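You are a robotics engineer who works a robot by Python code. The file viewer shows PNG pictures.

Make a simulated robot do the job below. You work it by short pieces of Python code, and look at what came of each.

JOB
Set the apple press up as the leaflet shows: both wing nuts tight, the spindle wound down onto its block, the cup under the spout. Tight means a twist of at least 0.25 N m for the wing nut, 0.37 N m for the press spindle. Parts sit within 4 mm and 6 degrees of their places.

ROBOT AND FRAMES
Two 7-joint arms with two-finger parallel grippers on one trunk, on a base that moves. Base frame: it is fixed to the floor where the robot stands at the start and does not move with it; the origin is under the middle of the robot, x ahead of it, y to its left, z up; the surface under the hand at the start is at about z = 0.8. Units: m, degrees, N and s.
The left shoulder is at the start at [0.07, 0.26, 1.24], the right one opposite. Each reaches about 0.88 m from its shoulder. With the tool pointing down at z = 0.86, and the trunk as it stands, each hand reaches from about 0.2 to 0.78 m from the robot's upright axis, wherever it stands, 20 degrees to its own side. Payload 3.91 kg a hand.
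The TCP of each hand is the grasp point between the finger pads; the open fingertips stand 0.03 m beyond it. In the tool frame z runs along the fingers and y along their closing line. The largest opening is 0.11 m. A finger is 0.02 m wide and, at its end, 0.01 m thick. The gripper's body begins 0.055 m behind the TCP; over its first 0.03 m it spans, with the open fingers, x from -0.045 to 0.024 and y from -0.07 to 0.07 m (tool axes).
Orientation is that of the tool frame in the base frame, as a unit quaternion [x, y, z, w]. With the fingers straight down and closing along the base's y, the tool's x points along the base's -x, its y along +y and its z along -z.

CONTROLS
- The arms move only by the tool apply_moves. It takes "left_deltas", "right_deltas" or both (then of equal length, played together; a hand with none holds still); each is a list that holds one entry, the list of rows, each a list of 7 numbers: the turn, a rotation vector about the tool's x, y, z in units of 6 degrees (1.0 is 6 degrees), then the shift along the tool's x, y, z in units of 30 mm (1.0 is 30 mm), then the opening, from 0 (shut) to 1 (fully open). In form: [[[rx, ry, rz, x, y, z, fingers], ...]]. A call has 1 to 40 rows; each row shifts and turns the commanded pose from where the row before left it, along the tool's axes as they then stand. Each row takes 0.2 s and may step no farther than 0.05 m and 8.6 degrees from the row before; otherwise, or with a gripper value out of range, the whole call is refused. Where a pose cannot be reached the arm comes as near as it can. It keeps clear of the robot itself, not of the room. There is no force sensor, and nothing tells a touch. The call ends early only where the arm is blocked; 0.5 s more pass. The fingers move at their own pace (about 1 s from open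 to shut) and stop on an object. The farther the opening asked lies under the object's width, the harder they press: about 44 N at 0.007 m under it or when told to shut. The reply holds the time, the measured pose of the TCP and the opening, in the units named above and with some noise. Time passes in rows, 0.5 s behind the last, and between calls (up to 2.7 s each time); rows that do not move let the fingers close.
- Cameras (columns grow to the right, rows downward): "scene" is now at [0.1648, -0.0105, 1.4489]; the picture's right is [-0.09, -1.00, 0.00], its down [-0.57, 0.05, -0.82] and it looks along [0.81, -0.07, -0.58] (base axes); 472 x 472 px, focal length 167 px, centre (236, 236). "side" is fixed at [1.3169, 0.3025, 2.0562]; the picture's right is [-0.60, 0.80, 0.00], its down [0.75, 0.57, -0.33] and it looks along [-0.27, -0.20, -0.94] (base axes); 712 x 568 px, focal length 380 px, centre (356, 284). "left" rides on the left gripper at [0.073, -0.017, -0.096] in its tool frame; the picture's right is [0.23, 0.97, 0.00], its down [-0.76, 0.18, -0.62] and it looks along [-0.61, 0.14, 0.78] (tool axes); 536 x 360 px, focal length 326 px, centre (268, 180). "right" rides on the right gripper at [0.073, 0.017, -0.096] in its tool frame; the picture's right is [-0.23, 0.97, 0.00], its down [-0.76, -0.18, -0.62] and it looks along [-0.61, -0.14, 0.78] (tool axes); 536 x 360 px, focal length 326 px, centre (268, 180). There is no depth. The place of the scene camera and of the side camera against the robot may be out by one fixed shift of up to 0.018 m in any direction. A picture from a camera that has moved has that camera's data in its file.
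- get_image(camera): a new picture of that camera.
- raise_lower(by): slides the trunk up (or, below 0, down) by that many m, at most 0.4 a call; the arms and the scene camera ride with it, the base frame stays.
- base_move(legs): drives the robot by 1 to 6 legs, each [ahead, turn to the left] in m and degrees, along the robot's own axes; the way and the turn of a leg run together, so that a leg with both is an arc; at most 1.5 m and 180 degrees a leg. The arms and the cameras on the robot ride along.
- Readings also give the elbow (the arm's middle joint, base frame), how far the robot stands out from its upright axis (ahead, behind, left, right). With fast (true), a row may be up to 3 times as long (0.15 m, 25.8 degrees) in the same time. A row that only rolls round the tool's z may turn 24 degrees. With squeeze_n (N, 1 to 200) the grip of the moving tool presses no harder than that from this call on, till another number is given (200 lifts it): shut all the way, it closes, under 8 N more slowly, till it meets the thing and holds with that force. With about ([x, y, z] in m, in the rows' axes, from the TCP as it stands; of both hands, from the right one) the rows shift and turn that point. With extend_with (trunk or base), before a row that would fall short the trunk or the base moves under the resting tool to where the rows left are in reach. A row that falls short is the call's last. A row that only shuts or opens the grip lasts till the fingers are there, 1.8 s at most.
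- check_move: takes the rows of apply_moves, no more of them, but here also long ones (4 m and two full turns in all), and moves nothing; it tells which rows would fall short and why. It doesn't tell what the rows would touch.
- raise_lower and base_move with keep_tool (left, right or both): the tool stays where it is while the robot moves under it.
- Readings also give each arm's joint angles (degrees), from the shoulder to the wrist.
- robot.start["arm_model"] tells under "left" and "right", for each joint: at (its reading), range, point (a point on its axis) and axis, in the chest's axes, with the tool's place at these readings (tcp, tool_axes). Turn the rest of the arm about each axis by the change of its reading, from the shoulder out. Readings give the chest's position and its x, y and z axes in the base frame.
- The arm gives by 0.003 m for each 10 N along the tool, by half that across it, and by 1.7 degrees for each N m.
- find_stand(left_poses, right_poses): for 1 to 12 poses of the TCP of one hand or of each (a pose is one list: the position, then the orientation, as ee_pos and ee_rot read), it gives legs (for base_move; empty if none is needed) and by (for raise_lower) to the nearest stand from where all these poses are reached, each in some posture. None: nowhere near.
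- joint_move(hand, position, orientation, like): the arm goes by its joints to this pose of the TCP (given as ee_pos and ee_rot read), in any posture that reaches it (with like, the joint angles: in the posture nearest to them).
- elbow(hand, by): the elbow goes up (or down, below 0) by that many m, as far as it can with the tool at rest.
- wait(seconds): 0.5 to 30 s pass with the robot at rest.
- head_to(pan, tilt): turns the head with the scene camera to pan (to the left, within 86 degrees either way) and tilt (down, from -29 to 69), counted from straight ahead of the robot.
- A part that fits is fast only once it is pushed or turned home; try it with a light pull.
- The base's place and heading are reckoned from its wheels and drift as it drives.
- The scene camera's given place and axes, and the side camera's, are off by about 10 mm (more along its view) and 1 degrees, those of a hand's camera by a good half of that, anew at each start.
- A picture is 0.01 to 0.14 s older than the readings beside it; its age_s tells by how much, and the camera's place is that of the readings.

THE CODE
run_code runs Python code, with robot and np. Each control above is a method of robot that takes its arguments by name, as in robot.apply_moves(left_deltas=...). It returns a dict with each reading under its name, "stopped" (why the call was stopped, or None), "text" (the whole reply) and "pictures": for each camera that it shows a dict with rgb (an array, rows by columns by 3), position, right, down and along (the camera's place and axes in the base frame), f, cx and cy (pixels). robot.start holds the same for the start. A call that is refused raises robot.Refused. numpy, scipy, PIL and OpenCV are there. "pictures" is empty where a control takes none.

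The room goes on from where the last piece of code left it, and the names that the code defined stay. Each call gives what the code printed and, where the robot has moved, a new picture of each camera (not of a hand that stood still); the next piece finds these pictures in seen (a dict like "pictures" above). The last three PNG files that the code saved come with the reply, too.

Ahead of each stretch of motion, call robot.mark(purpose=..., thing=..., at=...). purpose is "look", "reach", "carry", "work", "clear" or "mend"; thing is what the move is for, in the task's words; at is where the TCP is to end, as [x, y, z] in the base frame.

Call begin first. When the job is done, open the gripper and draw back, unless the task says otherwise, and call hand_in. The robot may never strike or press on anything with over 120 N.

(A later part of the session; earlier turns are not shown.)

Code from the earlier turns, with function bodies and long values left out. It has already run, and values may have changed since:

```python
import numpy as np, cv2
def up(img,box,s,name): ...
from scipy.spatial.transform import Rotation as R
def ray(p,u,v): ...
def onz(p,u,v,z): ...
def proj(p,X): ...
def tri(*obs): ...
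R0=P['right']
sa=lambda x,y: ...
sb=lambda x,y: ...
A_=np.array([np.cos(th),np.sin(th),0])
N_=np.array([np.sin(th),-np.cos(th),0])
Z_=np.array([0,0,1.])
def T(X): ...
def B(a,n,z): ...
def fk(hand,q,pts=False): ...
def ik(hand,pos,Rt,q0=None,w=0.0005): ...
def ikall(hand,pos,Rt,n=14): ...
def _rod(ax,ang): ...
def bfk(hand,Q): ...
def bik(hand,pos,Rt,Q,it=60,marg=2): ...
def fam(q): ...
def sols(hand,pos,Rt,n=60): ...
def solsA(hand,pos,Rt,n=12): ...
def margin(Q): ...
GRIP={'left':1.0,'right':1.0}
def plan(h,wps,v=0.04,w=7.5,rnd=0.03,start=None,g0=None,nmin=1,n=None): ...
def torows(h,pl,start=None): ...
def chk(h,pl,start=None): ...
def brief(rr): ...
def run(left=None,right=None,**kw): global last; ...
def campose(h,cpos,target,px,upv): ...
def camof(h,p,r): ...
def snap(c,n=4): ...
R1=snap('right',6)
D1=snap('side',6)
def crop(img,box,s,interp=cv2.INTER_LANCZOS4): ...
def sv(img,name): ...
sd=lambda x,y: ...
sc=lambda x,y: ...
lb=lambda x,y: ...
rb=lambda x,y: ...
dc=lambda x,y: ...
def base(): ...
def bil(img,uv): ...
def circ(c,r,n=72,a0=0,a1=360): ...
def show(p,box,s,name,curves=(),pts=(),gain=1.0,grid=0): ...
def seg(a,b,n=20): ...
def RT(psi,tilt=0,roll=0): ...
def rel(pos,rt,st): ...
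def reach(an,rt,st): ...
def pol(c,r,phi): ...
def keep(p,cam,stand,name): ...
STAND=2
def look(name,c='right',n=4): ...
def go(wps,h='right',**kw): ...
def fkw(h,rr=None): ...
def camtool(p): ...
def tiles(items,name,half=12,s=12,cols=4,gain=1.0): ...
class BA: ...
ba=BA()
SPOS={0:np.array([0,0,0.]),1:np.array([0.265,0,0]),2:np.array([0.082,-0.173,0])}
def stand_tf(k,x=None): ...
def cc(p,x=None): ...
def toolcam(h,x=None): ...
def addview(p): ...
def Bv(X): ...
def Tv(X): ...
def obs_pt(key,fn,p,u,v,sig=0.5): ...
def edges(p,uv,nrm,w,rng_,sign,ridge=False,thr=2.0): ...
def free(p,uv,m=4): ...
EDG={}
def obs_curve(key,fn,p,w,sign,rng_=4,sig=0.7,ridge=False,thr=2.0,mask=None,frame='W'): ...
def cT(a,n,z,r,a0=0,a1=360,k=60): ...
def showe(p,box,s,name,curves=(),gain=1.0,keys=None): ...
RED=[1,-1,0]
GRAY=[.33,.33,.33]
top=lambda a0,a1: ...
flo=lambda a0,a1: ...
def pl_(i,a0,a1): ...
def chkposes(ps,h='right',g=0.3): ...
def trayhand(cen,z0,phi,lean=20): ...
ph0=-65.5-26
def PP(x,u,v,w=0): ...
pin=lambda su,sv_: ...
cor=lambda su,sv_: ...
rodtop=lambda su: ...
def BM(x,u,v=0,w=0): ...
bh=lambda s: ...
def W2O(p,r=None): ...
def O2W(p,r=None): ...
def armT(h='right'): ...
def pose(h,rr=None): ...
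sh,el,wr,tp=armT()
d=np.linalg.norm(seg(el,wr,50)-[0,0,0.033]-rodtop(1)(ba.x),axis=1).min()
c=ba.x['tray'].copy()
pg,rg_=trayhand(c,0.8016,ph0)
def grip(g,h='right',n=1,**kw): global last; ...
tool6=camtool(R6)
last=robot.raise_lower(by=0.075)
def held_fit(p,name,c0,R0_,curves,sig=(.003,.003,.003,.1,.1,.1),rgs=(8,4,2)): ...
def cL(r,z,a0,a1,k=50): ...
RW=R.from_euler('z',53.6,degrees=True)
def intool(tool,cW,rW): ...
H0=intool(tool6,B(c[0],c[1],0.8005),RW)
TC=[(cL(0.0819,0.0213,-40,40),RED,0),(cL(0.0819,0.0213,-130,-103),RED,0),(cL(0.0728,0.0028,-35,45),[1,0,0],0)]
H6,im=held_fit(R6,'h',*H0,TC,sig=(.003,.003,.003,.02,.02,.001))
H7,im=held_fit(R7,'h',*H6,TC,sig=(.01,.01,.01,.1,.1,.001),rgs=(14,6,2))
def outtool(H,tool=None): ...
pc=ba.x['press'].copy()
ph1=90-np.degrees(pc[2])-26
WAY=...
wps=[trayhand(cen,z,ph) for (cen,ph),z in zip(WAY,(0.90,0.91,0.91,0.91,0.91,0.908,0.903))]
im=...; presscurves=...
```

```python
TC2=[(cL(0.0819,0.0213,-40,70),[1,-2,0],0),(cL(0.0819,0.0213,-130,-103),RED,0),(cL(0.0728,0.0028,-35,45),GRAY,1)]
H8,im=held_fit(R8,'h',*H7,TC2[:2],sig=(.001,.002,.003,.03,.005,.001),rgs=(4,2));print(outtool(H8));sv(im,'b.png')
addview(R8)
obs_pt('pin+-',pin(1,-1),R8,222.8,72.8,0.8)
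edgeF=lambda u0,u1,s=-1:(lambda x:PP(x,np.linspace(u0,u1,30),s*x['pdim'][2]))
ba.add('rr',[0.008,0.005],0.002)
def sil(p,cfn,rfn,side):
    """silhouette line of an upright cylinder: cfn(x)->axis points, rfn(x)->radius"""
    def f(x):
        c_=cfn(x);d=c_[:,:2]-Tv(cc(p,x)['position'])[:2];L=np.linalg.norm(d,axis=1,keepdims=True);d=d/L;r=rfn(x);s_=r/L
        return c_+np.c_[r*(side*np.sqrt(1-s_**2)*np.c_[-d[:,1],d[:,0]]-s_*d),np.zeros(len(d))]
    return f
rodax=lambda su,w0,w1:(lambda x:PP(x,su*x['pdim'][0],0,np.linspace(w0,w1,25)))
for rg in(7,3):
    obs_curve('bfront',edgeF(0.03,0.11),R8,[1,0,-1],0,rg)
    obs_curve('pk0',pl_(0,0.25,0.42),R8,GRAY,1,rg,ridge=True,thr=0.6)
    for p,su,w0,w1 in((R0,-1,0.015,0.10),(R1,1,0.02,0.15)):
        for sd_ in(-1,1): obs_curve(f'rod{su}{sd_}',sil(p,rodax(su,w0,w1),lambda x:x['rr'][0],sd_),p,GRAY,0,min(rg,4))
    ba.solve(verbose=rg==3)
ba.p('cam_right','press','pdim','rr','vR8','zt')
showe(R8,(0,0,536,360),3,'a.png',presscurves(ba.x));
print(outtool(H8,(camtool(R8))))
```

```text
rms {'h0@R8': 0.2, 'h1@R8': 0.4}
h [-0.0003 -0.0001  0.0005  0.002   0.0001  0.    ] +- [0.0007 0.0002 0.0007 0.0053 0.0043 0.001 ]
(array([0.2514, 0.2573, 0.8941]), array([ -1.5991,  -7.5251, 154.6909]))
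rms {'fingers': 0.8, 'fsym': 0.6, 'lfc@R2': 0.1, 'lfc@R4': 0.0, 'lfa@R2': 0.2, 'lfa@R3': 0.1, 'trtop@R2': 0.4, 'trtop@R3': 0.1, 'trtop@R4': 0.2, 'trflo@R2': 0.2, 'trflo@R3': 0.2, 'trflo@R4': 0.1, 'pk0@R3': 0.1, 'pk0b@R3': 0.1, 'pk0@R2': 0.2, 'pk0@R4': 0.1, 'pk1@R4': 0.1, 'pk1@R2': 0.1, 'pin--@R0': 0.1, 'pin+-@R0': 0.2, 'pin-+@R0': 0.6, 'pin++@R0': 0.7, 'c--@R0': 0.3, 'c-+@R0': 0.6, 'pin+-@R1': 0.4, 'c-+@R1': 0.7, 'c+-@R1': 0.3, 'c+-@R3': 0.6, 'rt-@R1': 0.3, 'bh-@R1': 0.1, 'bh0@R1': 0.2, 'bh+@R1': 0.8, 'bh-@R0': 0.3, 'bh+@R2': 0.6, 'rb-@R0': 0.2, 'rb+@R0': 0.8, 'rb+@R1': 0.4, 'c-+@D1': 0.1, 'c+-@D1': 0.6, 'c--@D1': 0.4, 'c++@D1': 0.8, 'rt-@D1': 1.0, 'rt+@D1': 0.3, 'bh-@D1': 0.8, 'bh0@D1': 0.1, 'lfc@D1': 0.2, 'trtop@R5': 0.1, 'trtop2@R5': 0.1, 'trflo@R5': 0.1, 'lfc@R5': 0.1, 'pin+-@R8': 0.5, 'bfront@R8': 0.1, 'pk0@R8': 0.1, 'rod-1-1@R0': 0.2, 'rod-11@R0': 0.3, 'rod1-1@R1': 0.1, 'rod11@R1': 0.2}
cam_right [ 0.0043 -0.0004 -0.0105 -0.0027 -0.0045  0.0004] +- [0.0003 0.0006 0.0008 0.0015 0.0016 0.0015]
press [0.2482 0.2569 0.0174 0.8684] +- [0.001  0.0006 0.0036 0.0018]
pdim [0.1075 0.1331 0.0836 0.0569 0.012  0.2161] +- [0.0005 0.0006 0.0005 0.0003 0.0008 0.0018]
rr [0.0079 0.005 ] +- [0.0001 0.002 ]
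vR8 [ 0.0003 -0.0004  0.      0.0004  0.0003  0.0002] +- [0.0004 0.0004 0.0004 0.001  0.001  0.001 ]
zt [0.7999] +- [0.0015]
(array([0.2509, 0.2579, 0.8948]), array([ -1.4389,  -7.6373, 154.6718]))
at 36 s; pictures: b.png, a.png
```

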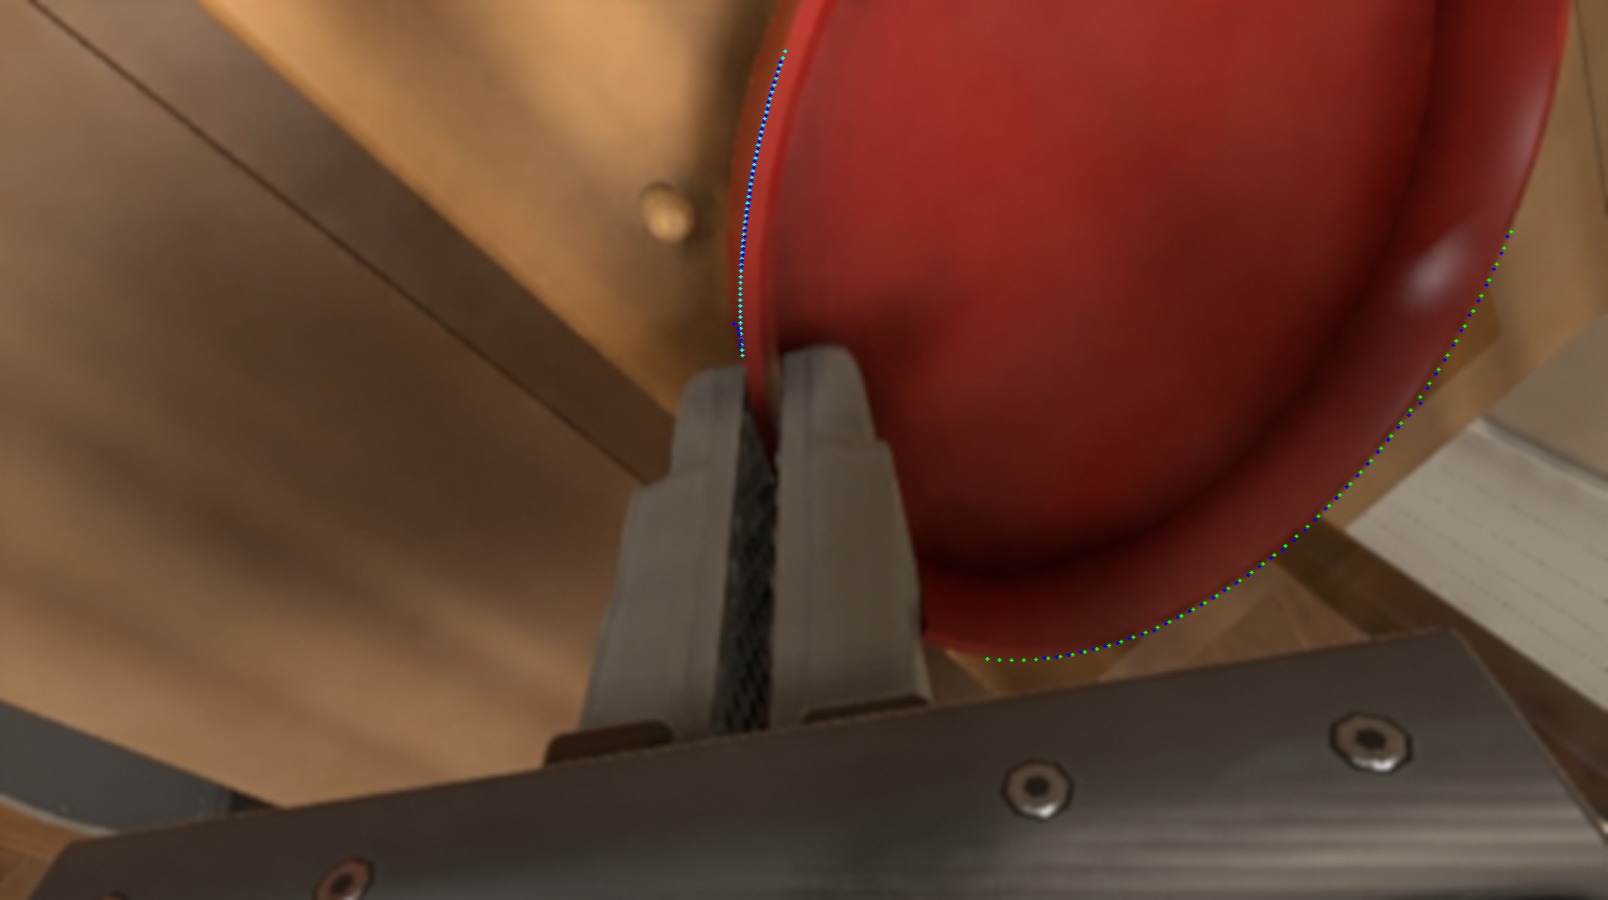

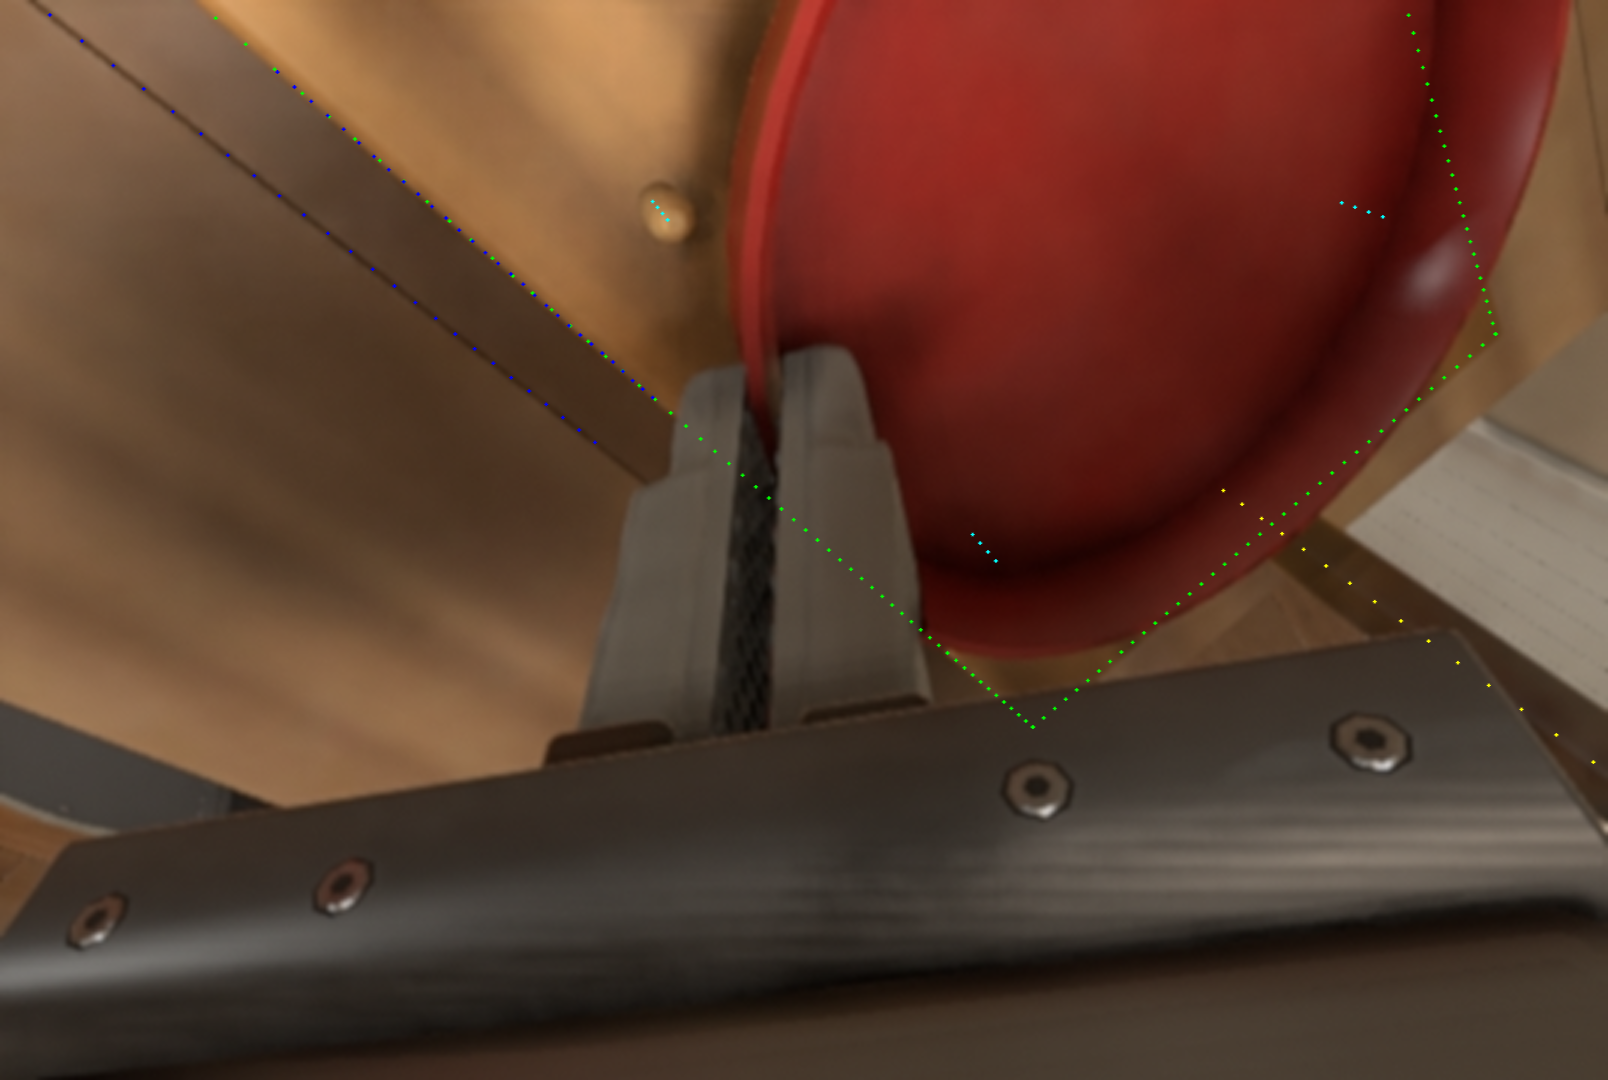

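```python
def tool_for(H,cW,rW):
    r=rW*H[1].inv();return np.array(cW)-r.apply(H[0]),r
def RZ(d): return R.from_euler('z',d,degrees=True)
pc=ba.x['press'].copy()
pt,rt=tool_for(H6,B(pc[0],pc[1],pc[3]+0.0005),RZ(154.5)*RW)
print(T(pt))
if go([(pt+Z_*0.026,rt),(pt,rt)],v=0.008,rnd=0.004):
    look('R9');R9['open']=last['right_opening']
    H9,im=held_fit(R9,'h',*H6,TC2[:2],sig=(.001,.002,.003,.05,.01,.001),rgs=(5,2));print(outtool(H9,camtool(R9)))
    showe(R9,(0,0,536,360),3,'a.png',presscurves(ba.x)+[cT(pc[0],pc[1],pc[3]+0.0213,0.0819)])
```

```text
[0.2844 0.1803 0.9059]
right 6 rows; err mm [-0.8  0.1  1.7] deg [-0.8  -0.79  0.29]
t 37.5 stopped None base [0.0819, -0.1727, 52.7] chest 1.2546
  left T [ 0.6321 -0.6911  1.1623] [-0.041, 0.974, 0.068, 0.21] open 0.1099 q [-34.0, 129.7, 37.8, 119.3, -46.9, 13.1, 108.2]
  right T [0.2843 0.1799 0.9078] [0.956, 0.227, 0.047, 0.182] open 0.005 q [-45.9, 113.6, -9.2, 138.2, -58.1, -30.9, -9.6]
rms {'h0@R9': 0.2, 'h1@R9': 0.2}
h [-0.     -0.0007  0.0021  0.0232 -0.0007 -0.    ] +- [0.0007 0.0002 0.0009 0.0056 0.0071 0.001 ]
(array([0.2475, 0.2558, 0.8696]), array([ -0.2236,  -0.3061, 154.6364]))
at 38 s; pictures: scene, right, side, a.png
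```

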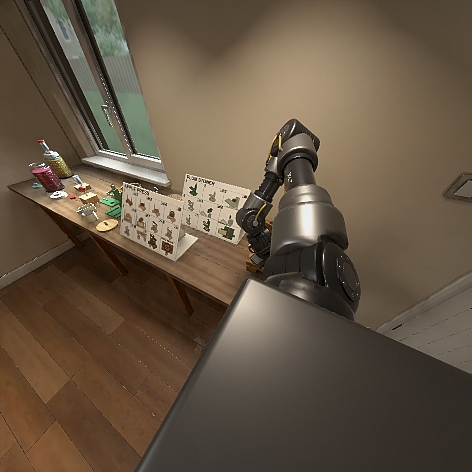

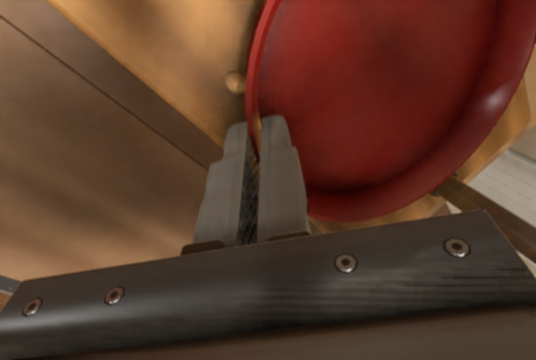

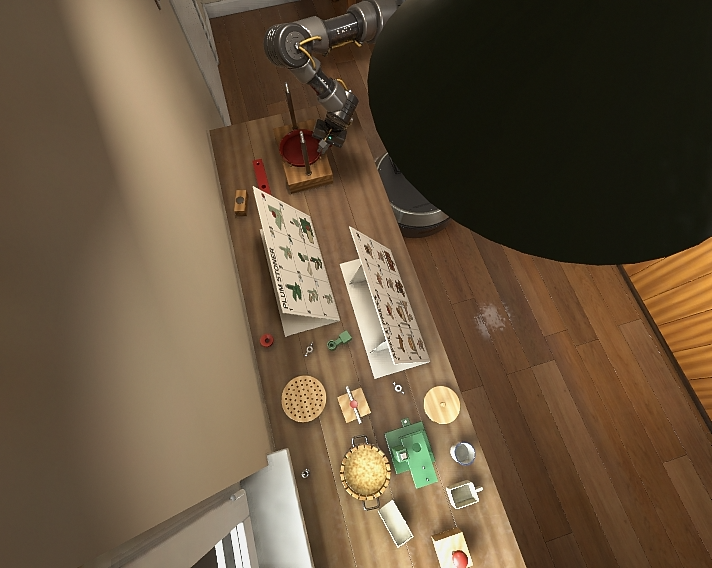

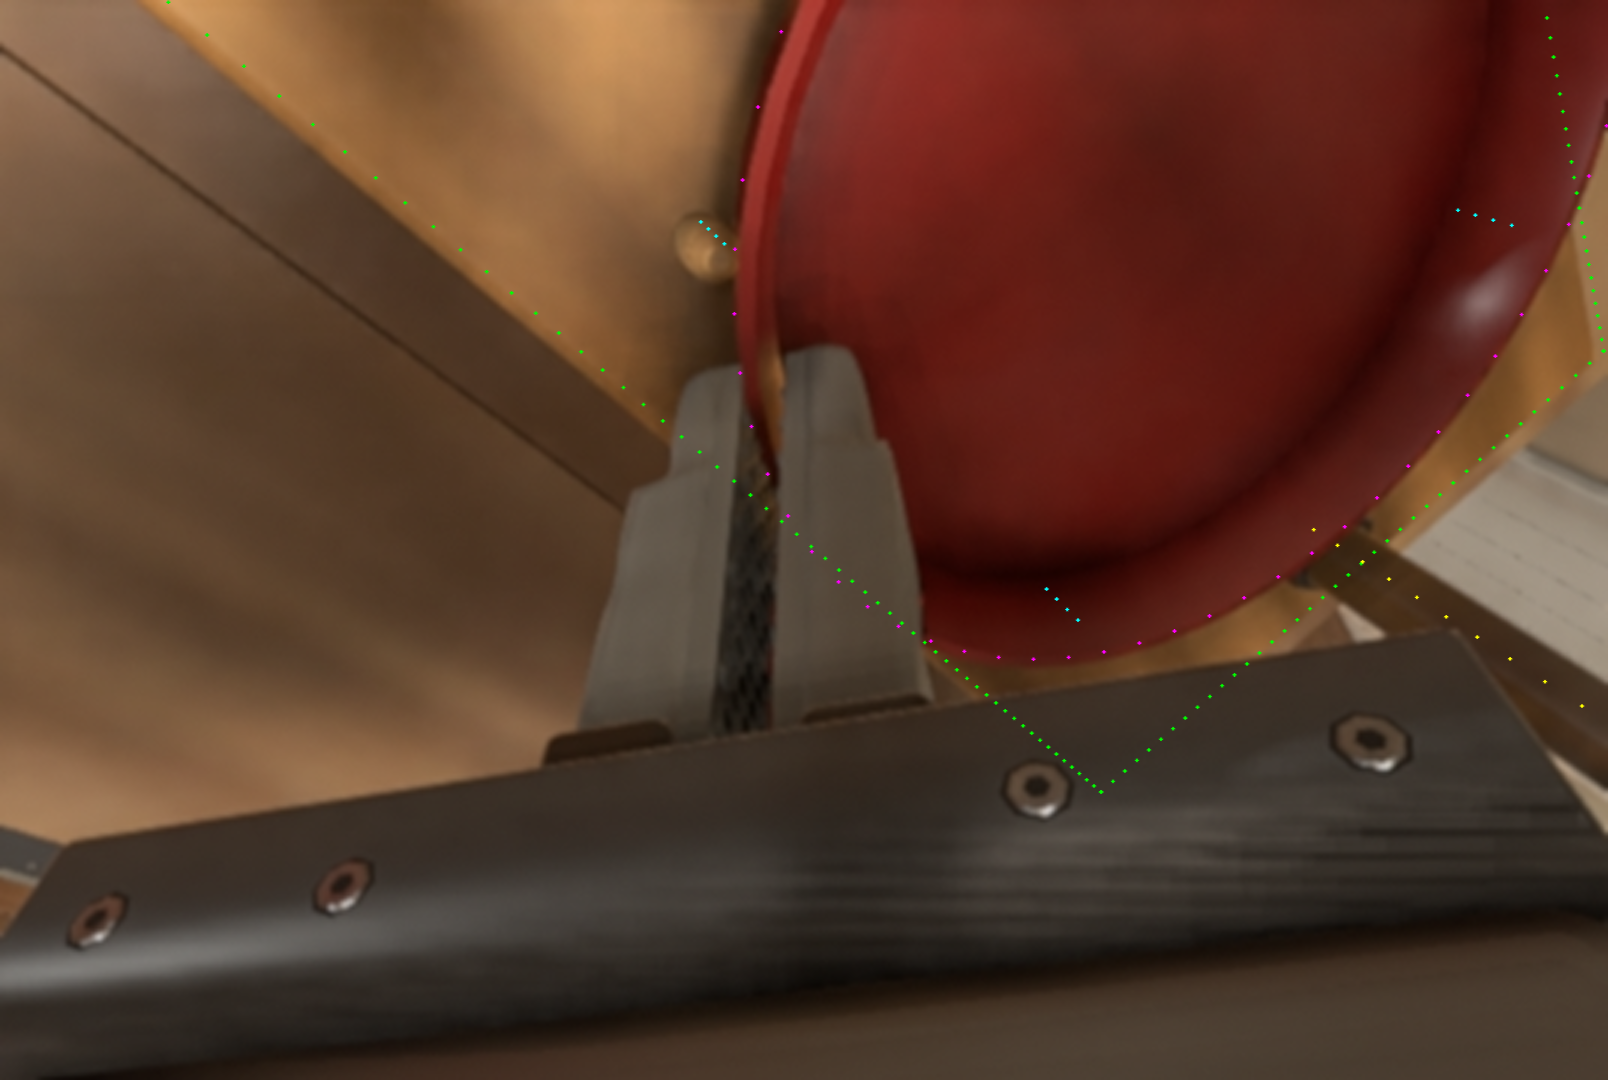

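```python
robot.mark(purpose='clear',thing='juice tray',at=list(B(0.25,0.25,1.02)))
grip(0.17)
p0,r0=pose('right')
if go([(p0-r0.apply([0,0,0.03]),r0,0.17),(B(0.262,0.195,0.975),RT(120,0,-10),0.5),(B(0.25,0.245,1.03),RT(90),1.0)],v=0.03,w=8,rnd=0.015):
    look('R10');R10['open']=last['right_opening']
    showe(R10,(0,0,536,360),3,'a.png',presscurves(ba.x)+[cT(pc[0],pc[1],pc[3]+0.0213,0.0819)])
```

```text
opening 0.0186 stopped None T [0.2842 0.1797 0.906 ]
right 11 rows; err mm [-0.8  0.3 -0.1] deg [0.18 0.08 0.15]
t 41.0 stopped None base [0.0819, -0.1727, 52.7] chest 1.256
  left T [ 0.6321 -0.6906  1.1625] [-0.041, 0.974, 0.068, 0.21] open 0.1099 q [-34.0, 129.7, 37.8, 119.3, -46.9, 13.0, 108.1]
  right T [0.2498 0.2445 1.0295] [0.95, -0.311, -0.001, -0.002] open 0.1099 q [14.1, 133.2, -68.3, 128.1, -29.6, 10.1, 9.9]
at 41 s; pictures: scene, right, side, a.png
```

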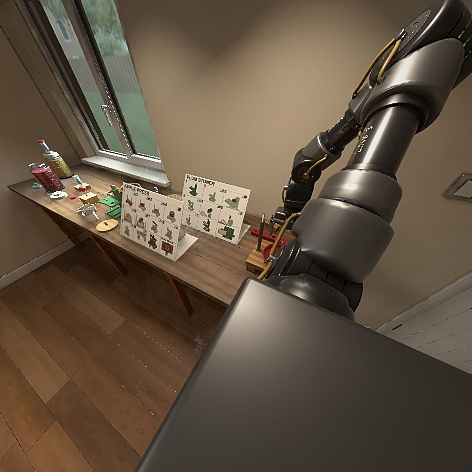

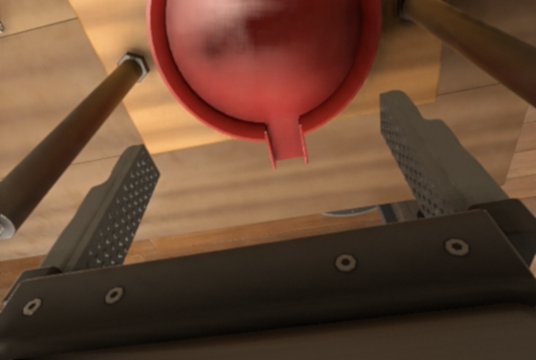

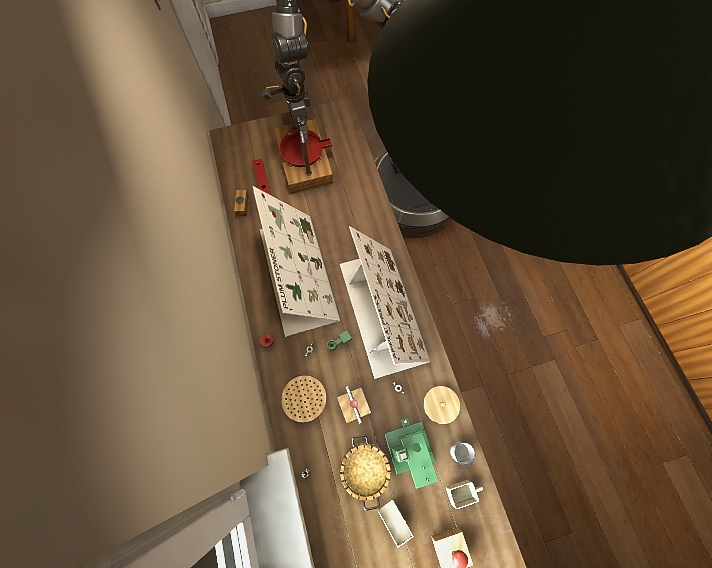

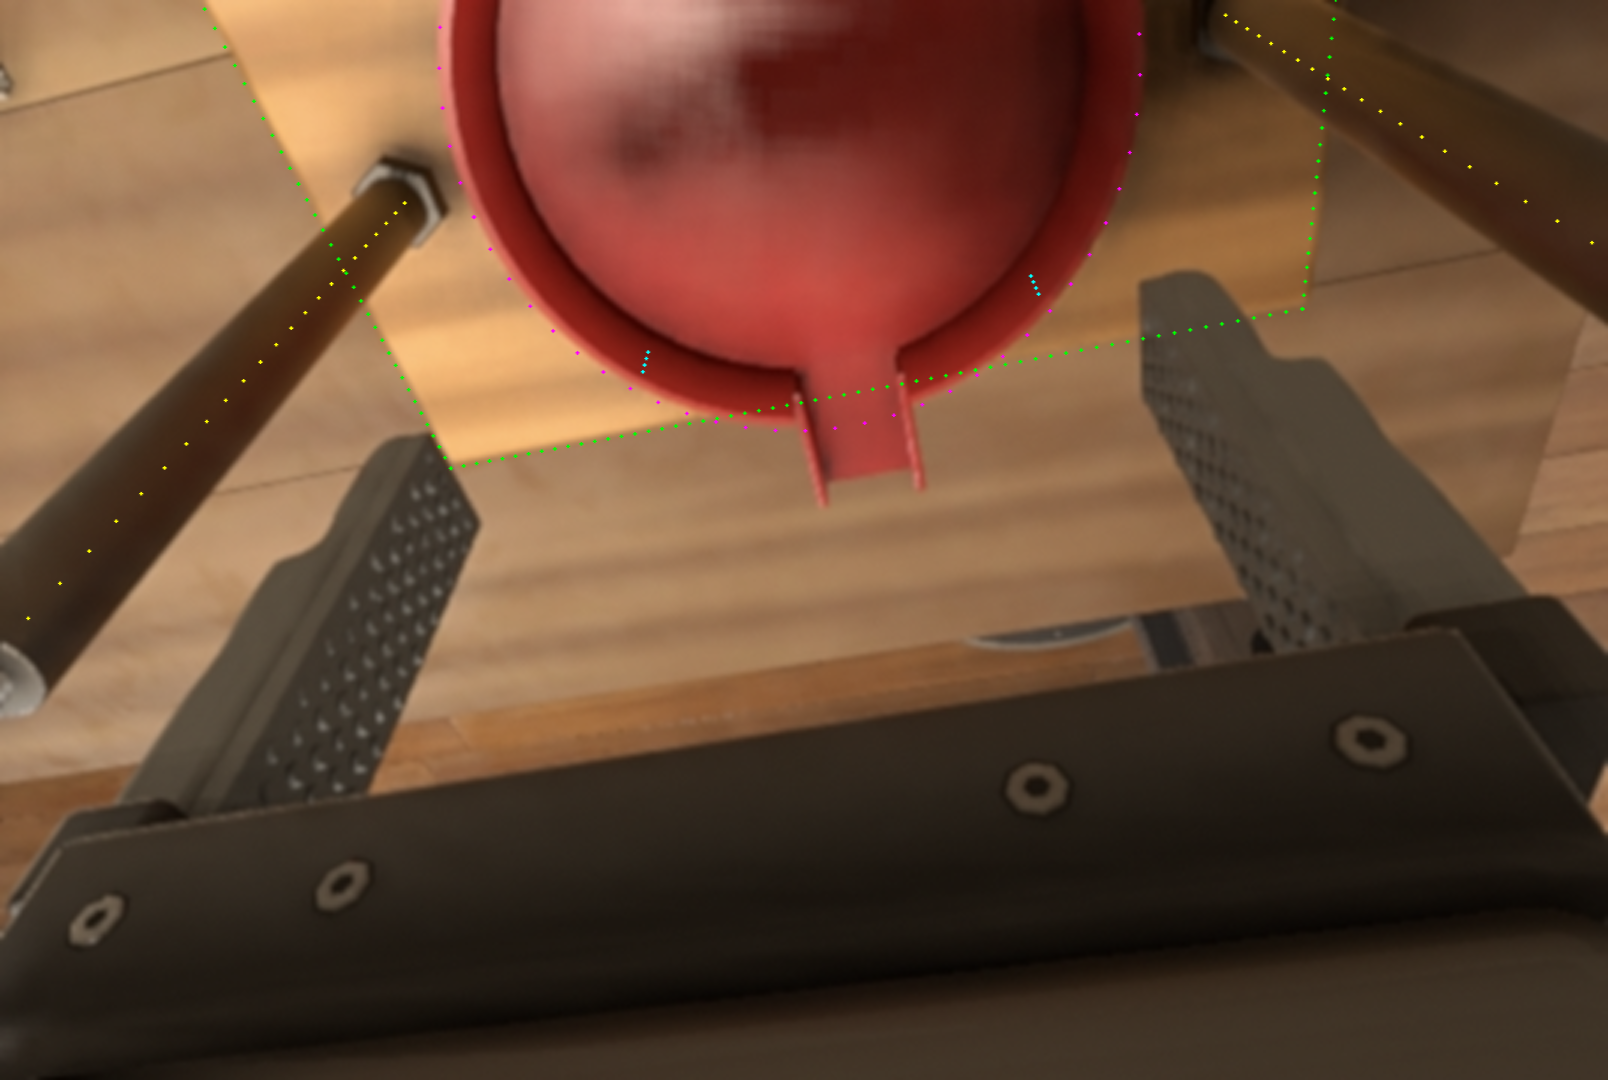

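```python
addview(R10);addview(R9)
edgeS=lambda v0,v1,s:(lambda x:PP(x,s*x['pdim'][1],np.linspace(v0,v1,30)))
ba.add('tray2',[0,0,0],[.005,.005,.1])
def TR(x,pts):
    t=x['tray2'];c_,s_=np.cos(t[2]),np.sin(t[2]);return PP(x,t[0]+pts[:,0]*c_-pts[:,1]*s_,t[1]+pts[:,0]*s_+pts[:,1]*c_,pts[:,2])
def trc(i,a0,a1): return lambda x:TR(x,cL(x['tray'][i+1],x['tray'][i]-x['zt'][0],a0,a1))
for rg in(4,2):
    for su in(-1,1):
        for sd_ in(-1,1): obs_curve(f'rod{su}{sd_}',sil(R10,rodax(su,0.03,0.15),lambda x:x['rr'][0],sd_),R10,GRAY,0,rg)
    obs_curve('bfront',edgeF(0.06,0.125),R10,[1,0,-1],0,rg);obs_curve('bs+',edgeS(-0.075,-0.035,1),R10,[1,0,-1],0,rg);obs_curve('bs+b',edgeS(0.01,0.06,1),R10,[1,0,-1],0,rg);obs_curve('bs-',edgeS(-0.08,-0.04,-1),R10,[1,0,-1],0,rg)
    obs_curve('t2a',trc(2,-72,30),R10,[1,-2,0],0,rg);obs_curve('t2b',trc(2,-190,-108),R10,[1,-2,0],0,rg)
    obs_curve('t2a',trc(2,-220,-130),R9,[1,-2,0],0,rg)
    obs_curve('pk0',pl_(0,0.40,0.46),R10,GRAY,1,rg,ridge=True,thr=0.6);obs_curve('pk0b',pl_(0,0.03,0.09),R10,GRAY,1,rg,ridge=True,thr=0.6);obs_curve('pk1',pl_(1,0.42,0.48),R10,GRAY,1,rg,ridge=True,thr=0.6)
    obs_curve('bfront',edgeF(0.03,0.11),R9,[1,0,-1],0,rg)
    ba.solve(verbose=False)
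ba.add('spout',[0.117,0.016,0.013],0.005)
for s_,uv in((1,(275,168.6)),(-1,(307.6,163.2))): obs_pt(f'sp{s_}',lambda x,s_=s_:TR(x,np.array([[s_*x['spout'][1],-x['spout'][0],x['spout'][2]]]))[0],R10,*uv)
ba.solve(verbose=False);ba.p('cam_right','press','pdim','rr','tray2','spout','zt','plank','vR10','vR9')
def gow(wps,**kw):
    """waypoints in the world frame, table coordinates"""
    return go([(*W2O(B(*w[0]),w[1]),*w[2:]) for w in wps],**kw)
robot.mark(purpose='reach',thing='drain grid',at=list(B(1.12,0.45,0.85)))
if gow([((0.25,0.26,1.135),RT(90)),((0.27,0.37,1.19),RT(70))],w=8,rnd=0.02):
    look('R11');R11['open']=last['right_opening']
    showe(R11,(0,0,536,360),3,'a.png',presscurves(ba.x))
```

```text
none pk0@R10
none bfront@R9
none pk0@R10
none bfront@R9
cam_right [ 0.0041 -0.0007 -0.0101 -0.003  -0.0034  0.0001] +- [0.0002 0.0005 0.0008 0.0011 0.0013 0.0013]
press [0.2468 0.2569 0.0168 0.8671] +- [0.0004 0.0004 0.002  0.0009]
pdim [0.1082 0.134  0.084  0.0572 0.0112 0.2166] +- [0.0003 0.0003 0.0003 0.0002 0.0007 0.0015]
rr [0.0081 0.005 ] +- [0.0001 0.002 ]
tray2 [ 0.0005  0.0007 -0.0012] +- [0.0002 0.0004 0.0041]
spout [0.1173 0.0158 0.013 ] +- [0.003  0.0004 0.004 ]
zt [0.7984] +- [0.001]
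plank [0.1441 0.0156 0.2962 0.015  0.     0.    ] +- [0.0004 0.0016 0.0003 0.0034 0.02   0.02  ]
vR10 [ 0.0001  0.0004  0.0004 -0.0008  0.0003 -0.    ] +- [0.0003 0.0003 0.0003 0.0008 0.0008 0.0008]
vR9 [ 0.0001 -0.0009 -0.      0.0013  0.0003 -0.0001] +- [0.0004 0.0003 0.0004 0.0009 0.001  0.001 ]
right 8 rows; err mm [ 0.6 -0.7 -0.8] deg [ 0.12 -0.1  -0.13]
t 43.0 stopped None base [0.0819, -0.1727, 52.7] chest 1.2554
  left T [ 0.633  -0.6904  1.1622] [-0.041, 0.974, 0.068, 0.21] open 0.1099 q [-34.0, 129.7, 37.8, 119.3, -46.9, 13.1, 108.2]
  right T [0.2699 0.3708 1.189 ] [0.881, -0.473, 0.0, -0.001] open 0.1099 q [16.7, 136.3, -52.4, 93.4, -58.1, 42.1, 6.4]
at 43 s; pictures: scene, right, side, a.png
```

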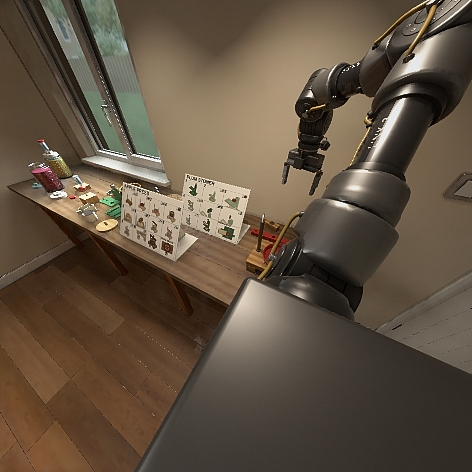

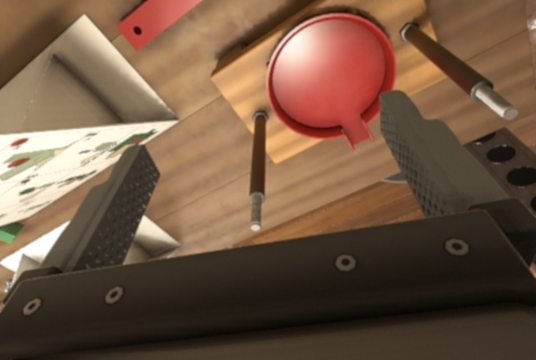

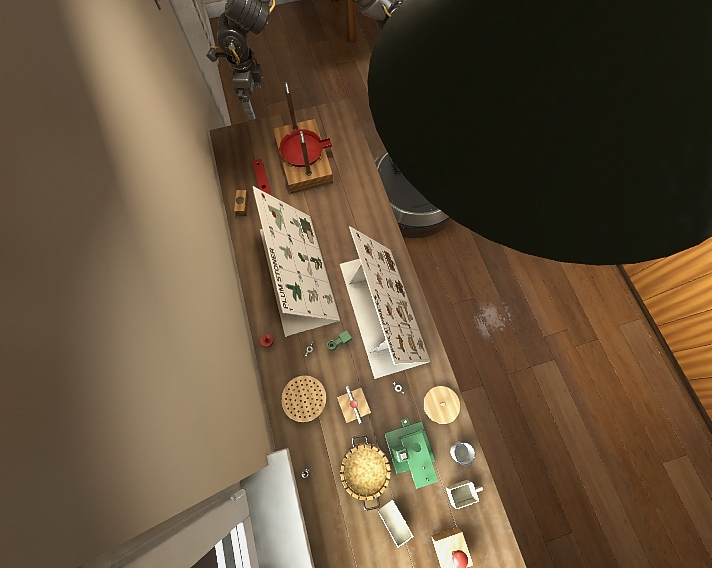

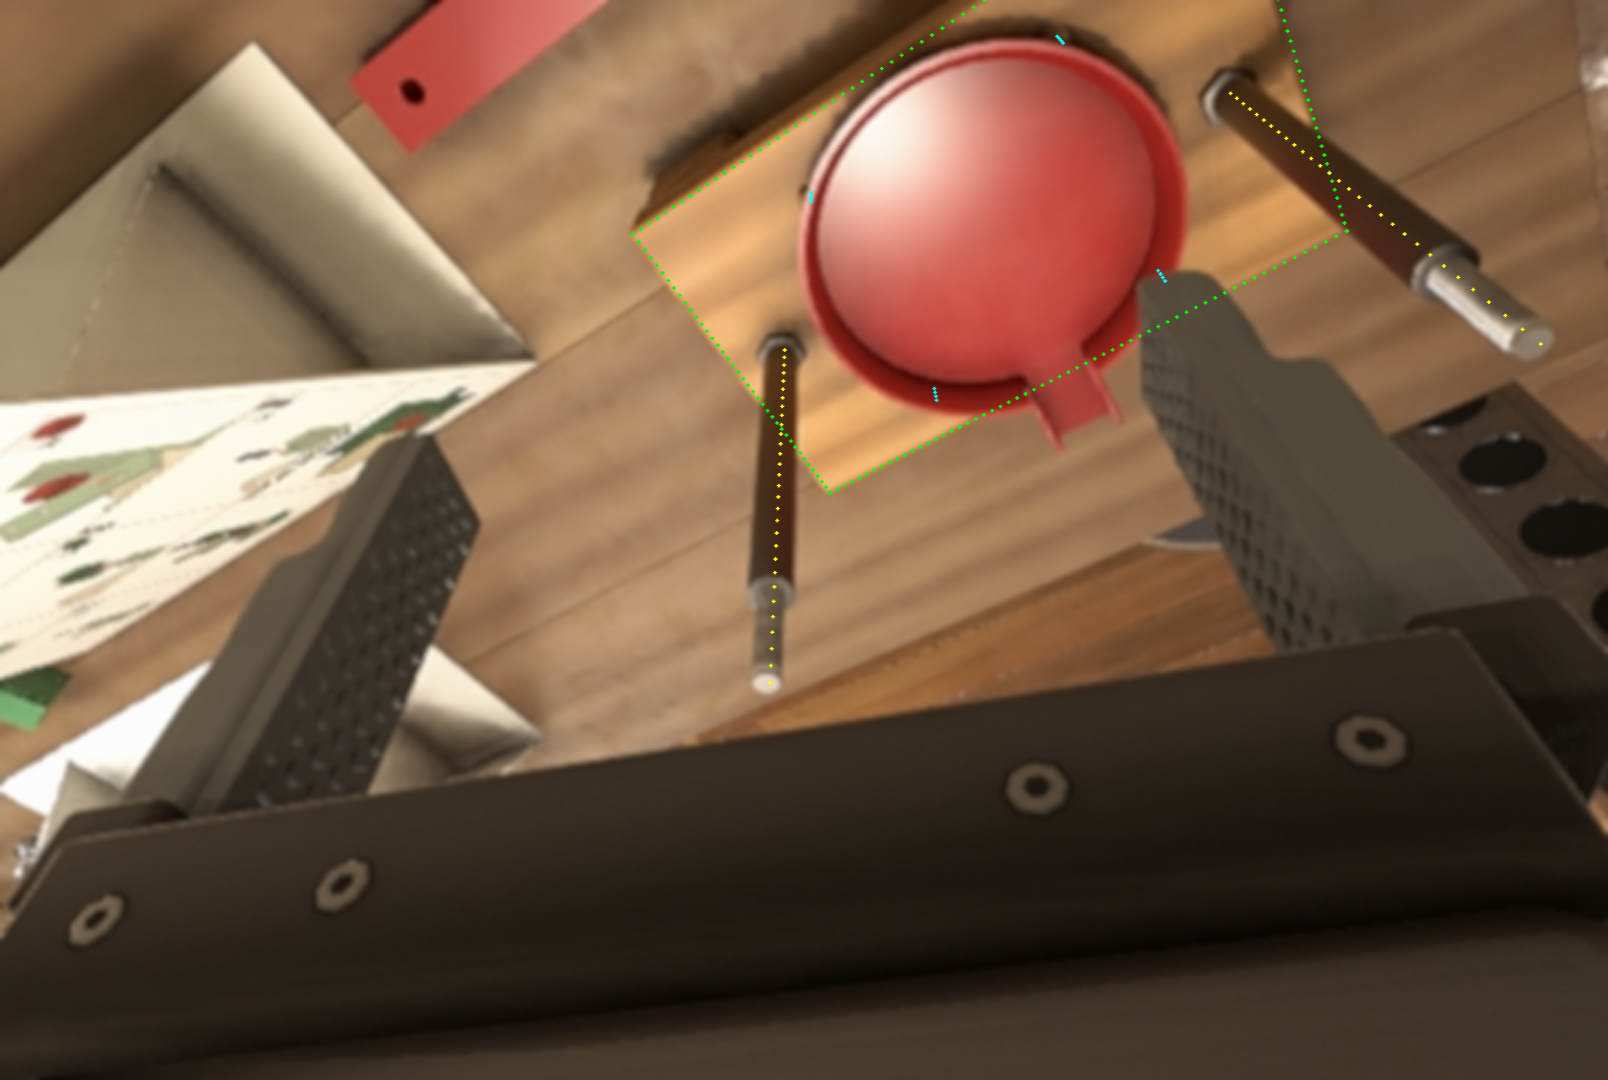

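```python
addview(R11)
obs_pt('rt+',rodtop(1),R11,255.5,227.7);obs_pt('rt-',rodtop(-1),R11,511.3,113.4)
obs_pt('c++',cor(1,1),R11,210.8,78);obs_pt('c+-',cor(1,-1),R11,276.6,164.8);obs_pt('bh+',bh(1),R11,137.6,30.6);obs_pt('lfc','lfc',R11,179.5,120,0.8)
for rg in(3,2):
    for su in(-1,1):
        for sd_ in(-1,1): obs_curve(f'rod{su}{sd_}',sil(R11,rodax(su,0.03,0.16),lambda x:x['rr'][0],sd_),R11,GRAY,0,rg)
    obs_curve('t2a',trc(2,-70,170),R11,[1,-2,0],0,rg)
    ba.solve(verbose=False)
ba.p('cam_right','press','pdim','rr','tray2','zt','vR11','beam')
print({k:round(float(np.sqrt(np.mean(np.square(o(ba.x))))),1) for k,o in ba.obs.items() if 'R11' in k})
for k,uv in dict(sill=(228,768),sill2=(325,1200),perf=(325,472)).items(): print(k,[T(onz(cc(D1),250+uv[0]/6,320+uv[1]/6,z)) for z in(0.81,0.9)])
def drive(legs,**kw):
    global last,STAND
    prev=STAND;last=robot.base_move(legs=legs,**kw);STAND+=1
    x,y,h=last['robot x, y, heading'];SPOS[STAND]=np.array([x,y,0.])
    Rz,t=stand_tf(prev);d=Rz@SPOS[STAND]+t-SPOS[STAND]
    ba.add(f'st{STAND}',[d@A_,d@N_,np.arctan2(Rz[1,0],Rz[0,0])],[.015,.015,.02])
    print('stand',STAND,'at',T(O2W([x,y,0]))[:2],'heading',round(h-53.6+np.degrees(ba.x[f'st{STAND}'][2]),1),'stopped',last['stopped'],'t',last['time'])
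def look(name,c='right',n=4):
    p=keep(snap(c,n),c,STAND if c!='side' else -1,name);globals()[name]=p
    if c in('right','left'): p['open']=last[c+'_opening'];addview(p)
    return p
if gow([((0.22,0.43,1.17),RT(0))],w=8.3):
    drive([[0.81,0]])
    look('R12');look('S12','scene')
    show(R12,(0,0,536,360),3,'a.png');show(S12,(130,120,370,330),6,'b.png')
```

```text
cam_right [ 0.0041 -0.0008 -0.0101 -0.0035 -0.0033 -0.0002] +- [0.0002 0.0005 0.0008 0.001  0.0011 0.0012]
press [0.2471 0.257  0.0162 0.8671] +- [0.0003 0.0003 0.0018 0.0009]
pdim [0.1083 0.1339 0.084  0.0572 0.0112 0.2154] +- [0.0002 0.0002 0.0002 0.0002 0.0007 0.0007]
rr [0.0081 0.005 ] +- [0.    0.002]
tray2 [0.0003 0.     0.0004] +- [0.0002 0.0003 0.0041]
zt [0.799] +- [0.001]
vR11 [ 0.0002 -0.0001 -0.0003  0.0008  0.0005 -0.0006] +- [0.0003 0.0003 0.0004 0.0008 0.0008 0.0009]
beam [0.3279 0.4358 0.0221 0.8225] +- [0.0006 0.0007 0.0047 0.0014]
{'rt+@R11': 0.8, 'rt-@R11': 1.7, 'c++@R11': 0.7, 'c+-@R11': 0.8, 'bh+@R11': 0.1, 'lfc@R11': 1.3, 'rod-1-1@R11': 0.2, 'rod-11@R11': 0.1, 'rod1-1@R11': 0.4, 'rod11@R11': 0.1, 't2a@R11': 0.7}
sill [array([1.2489, 0.5693, 0.81  ]), array([1.2476, 0.5533, 0.9   ])]
sill2 [array([1.4478, 0.5704, 0.81  ]), array([1.4323, 0.5543, 0.9   ])]
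perf [array([1.1242, 0.486 , 0.81  ]), array([1.1319, 0.476 , 0.9   ])]
right 10 rows; err mm [ 1.4 -1.   0.7] deg [ 0.12  0.02 -0.07]
t 45.3 stopped None base [0.0819, -0.1727, 52.7] chest 1.2549
  left T [ 0.6341 -0.6913  1.162 ] [-0.041, 0.974, 0.068, 0.21] open 0.1099 q [-33.9, 129.7, 37.9, 119.3, -47.0, 13.2, 108.2]
  right T [0.2199 0.4324 1.1698] [-0.451, 0.893, 0.001, -0.001] open 0.1099 q [20.9, 128.8, -57.6, 76.9, -67.8, 41.9, 58.0]
stand 3 at [ 0.9248 -0.3549] heading -0.9 stopped None t 49.5
at 49 s; pictures: scene, right, left, side, a.png, b.png
```

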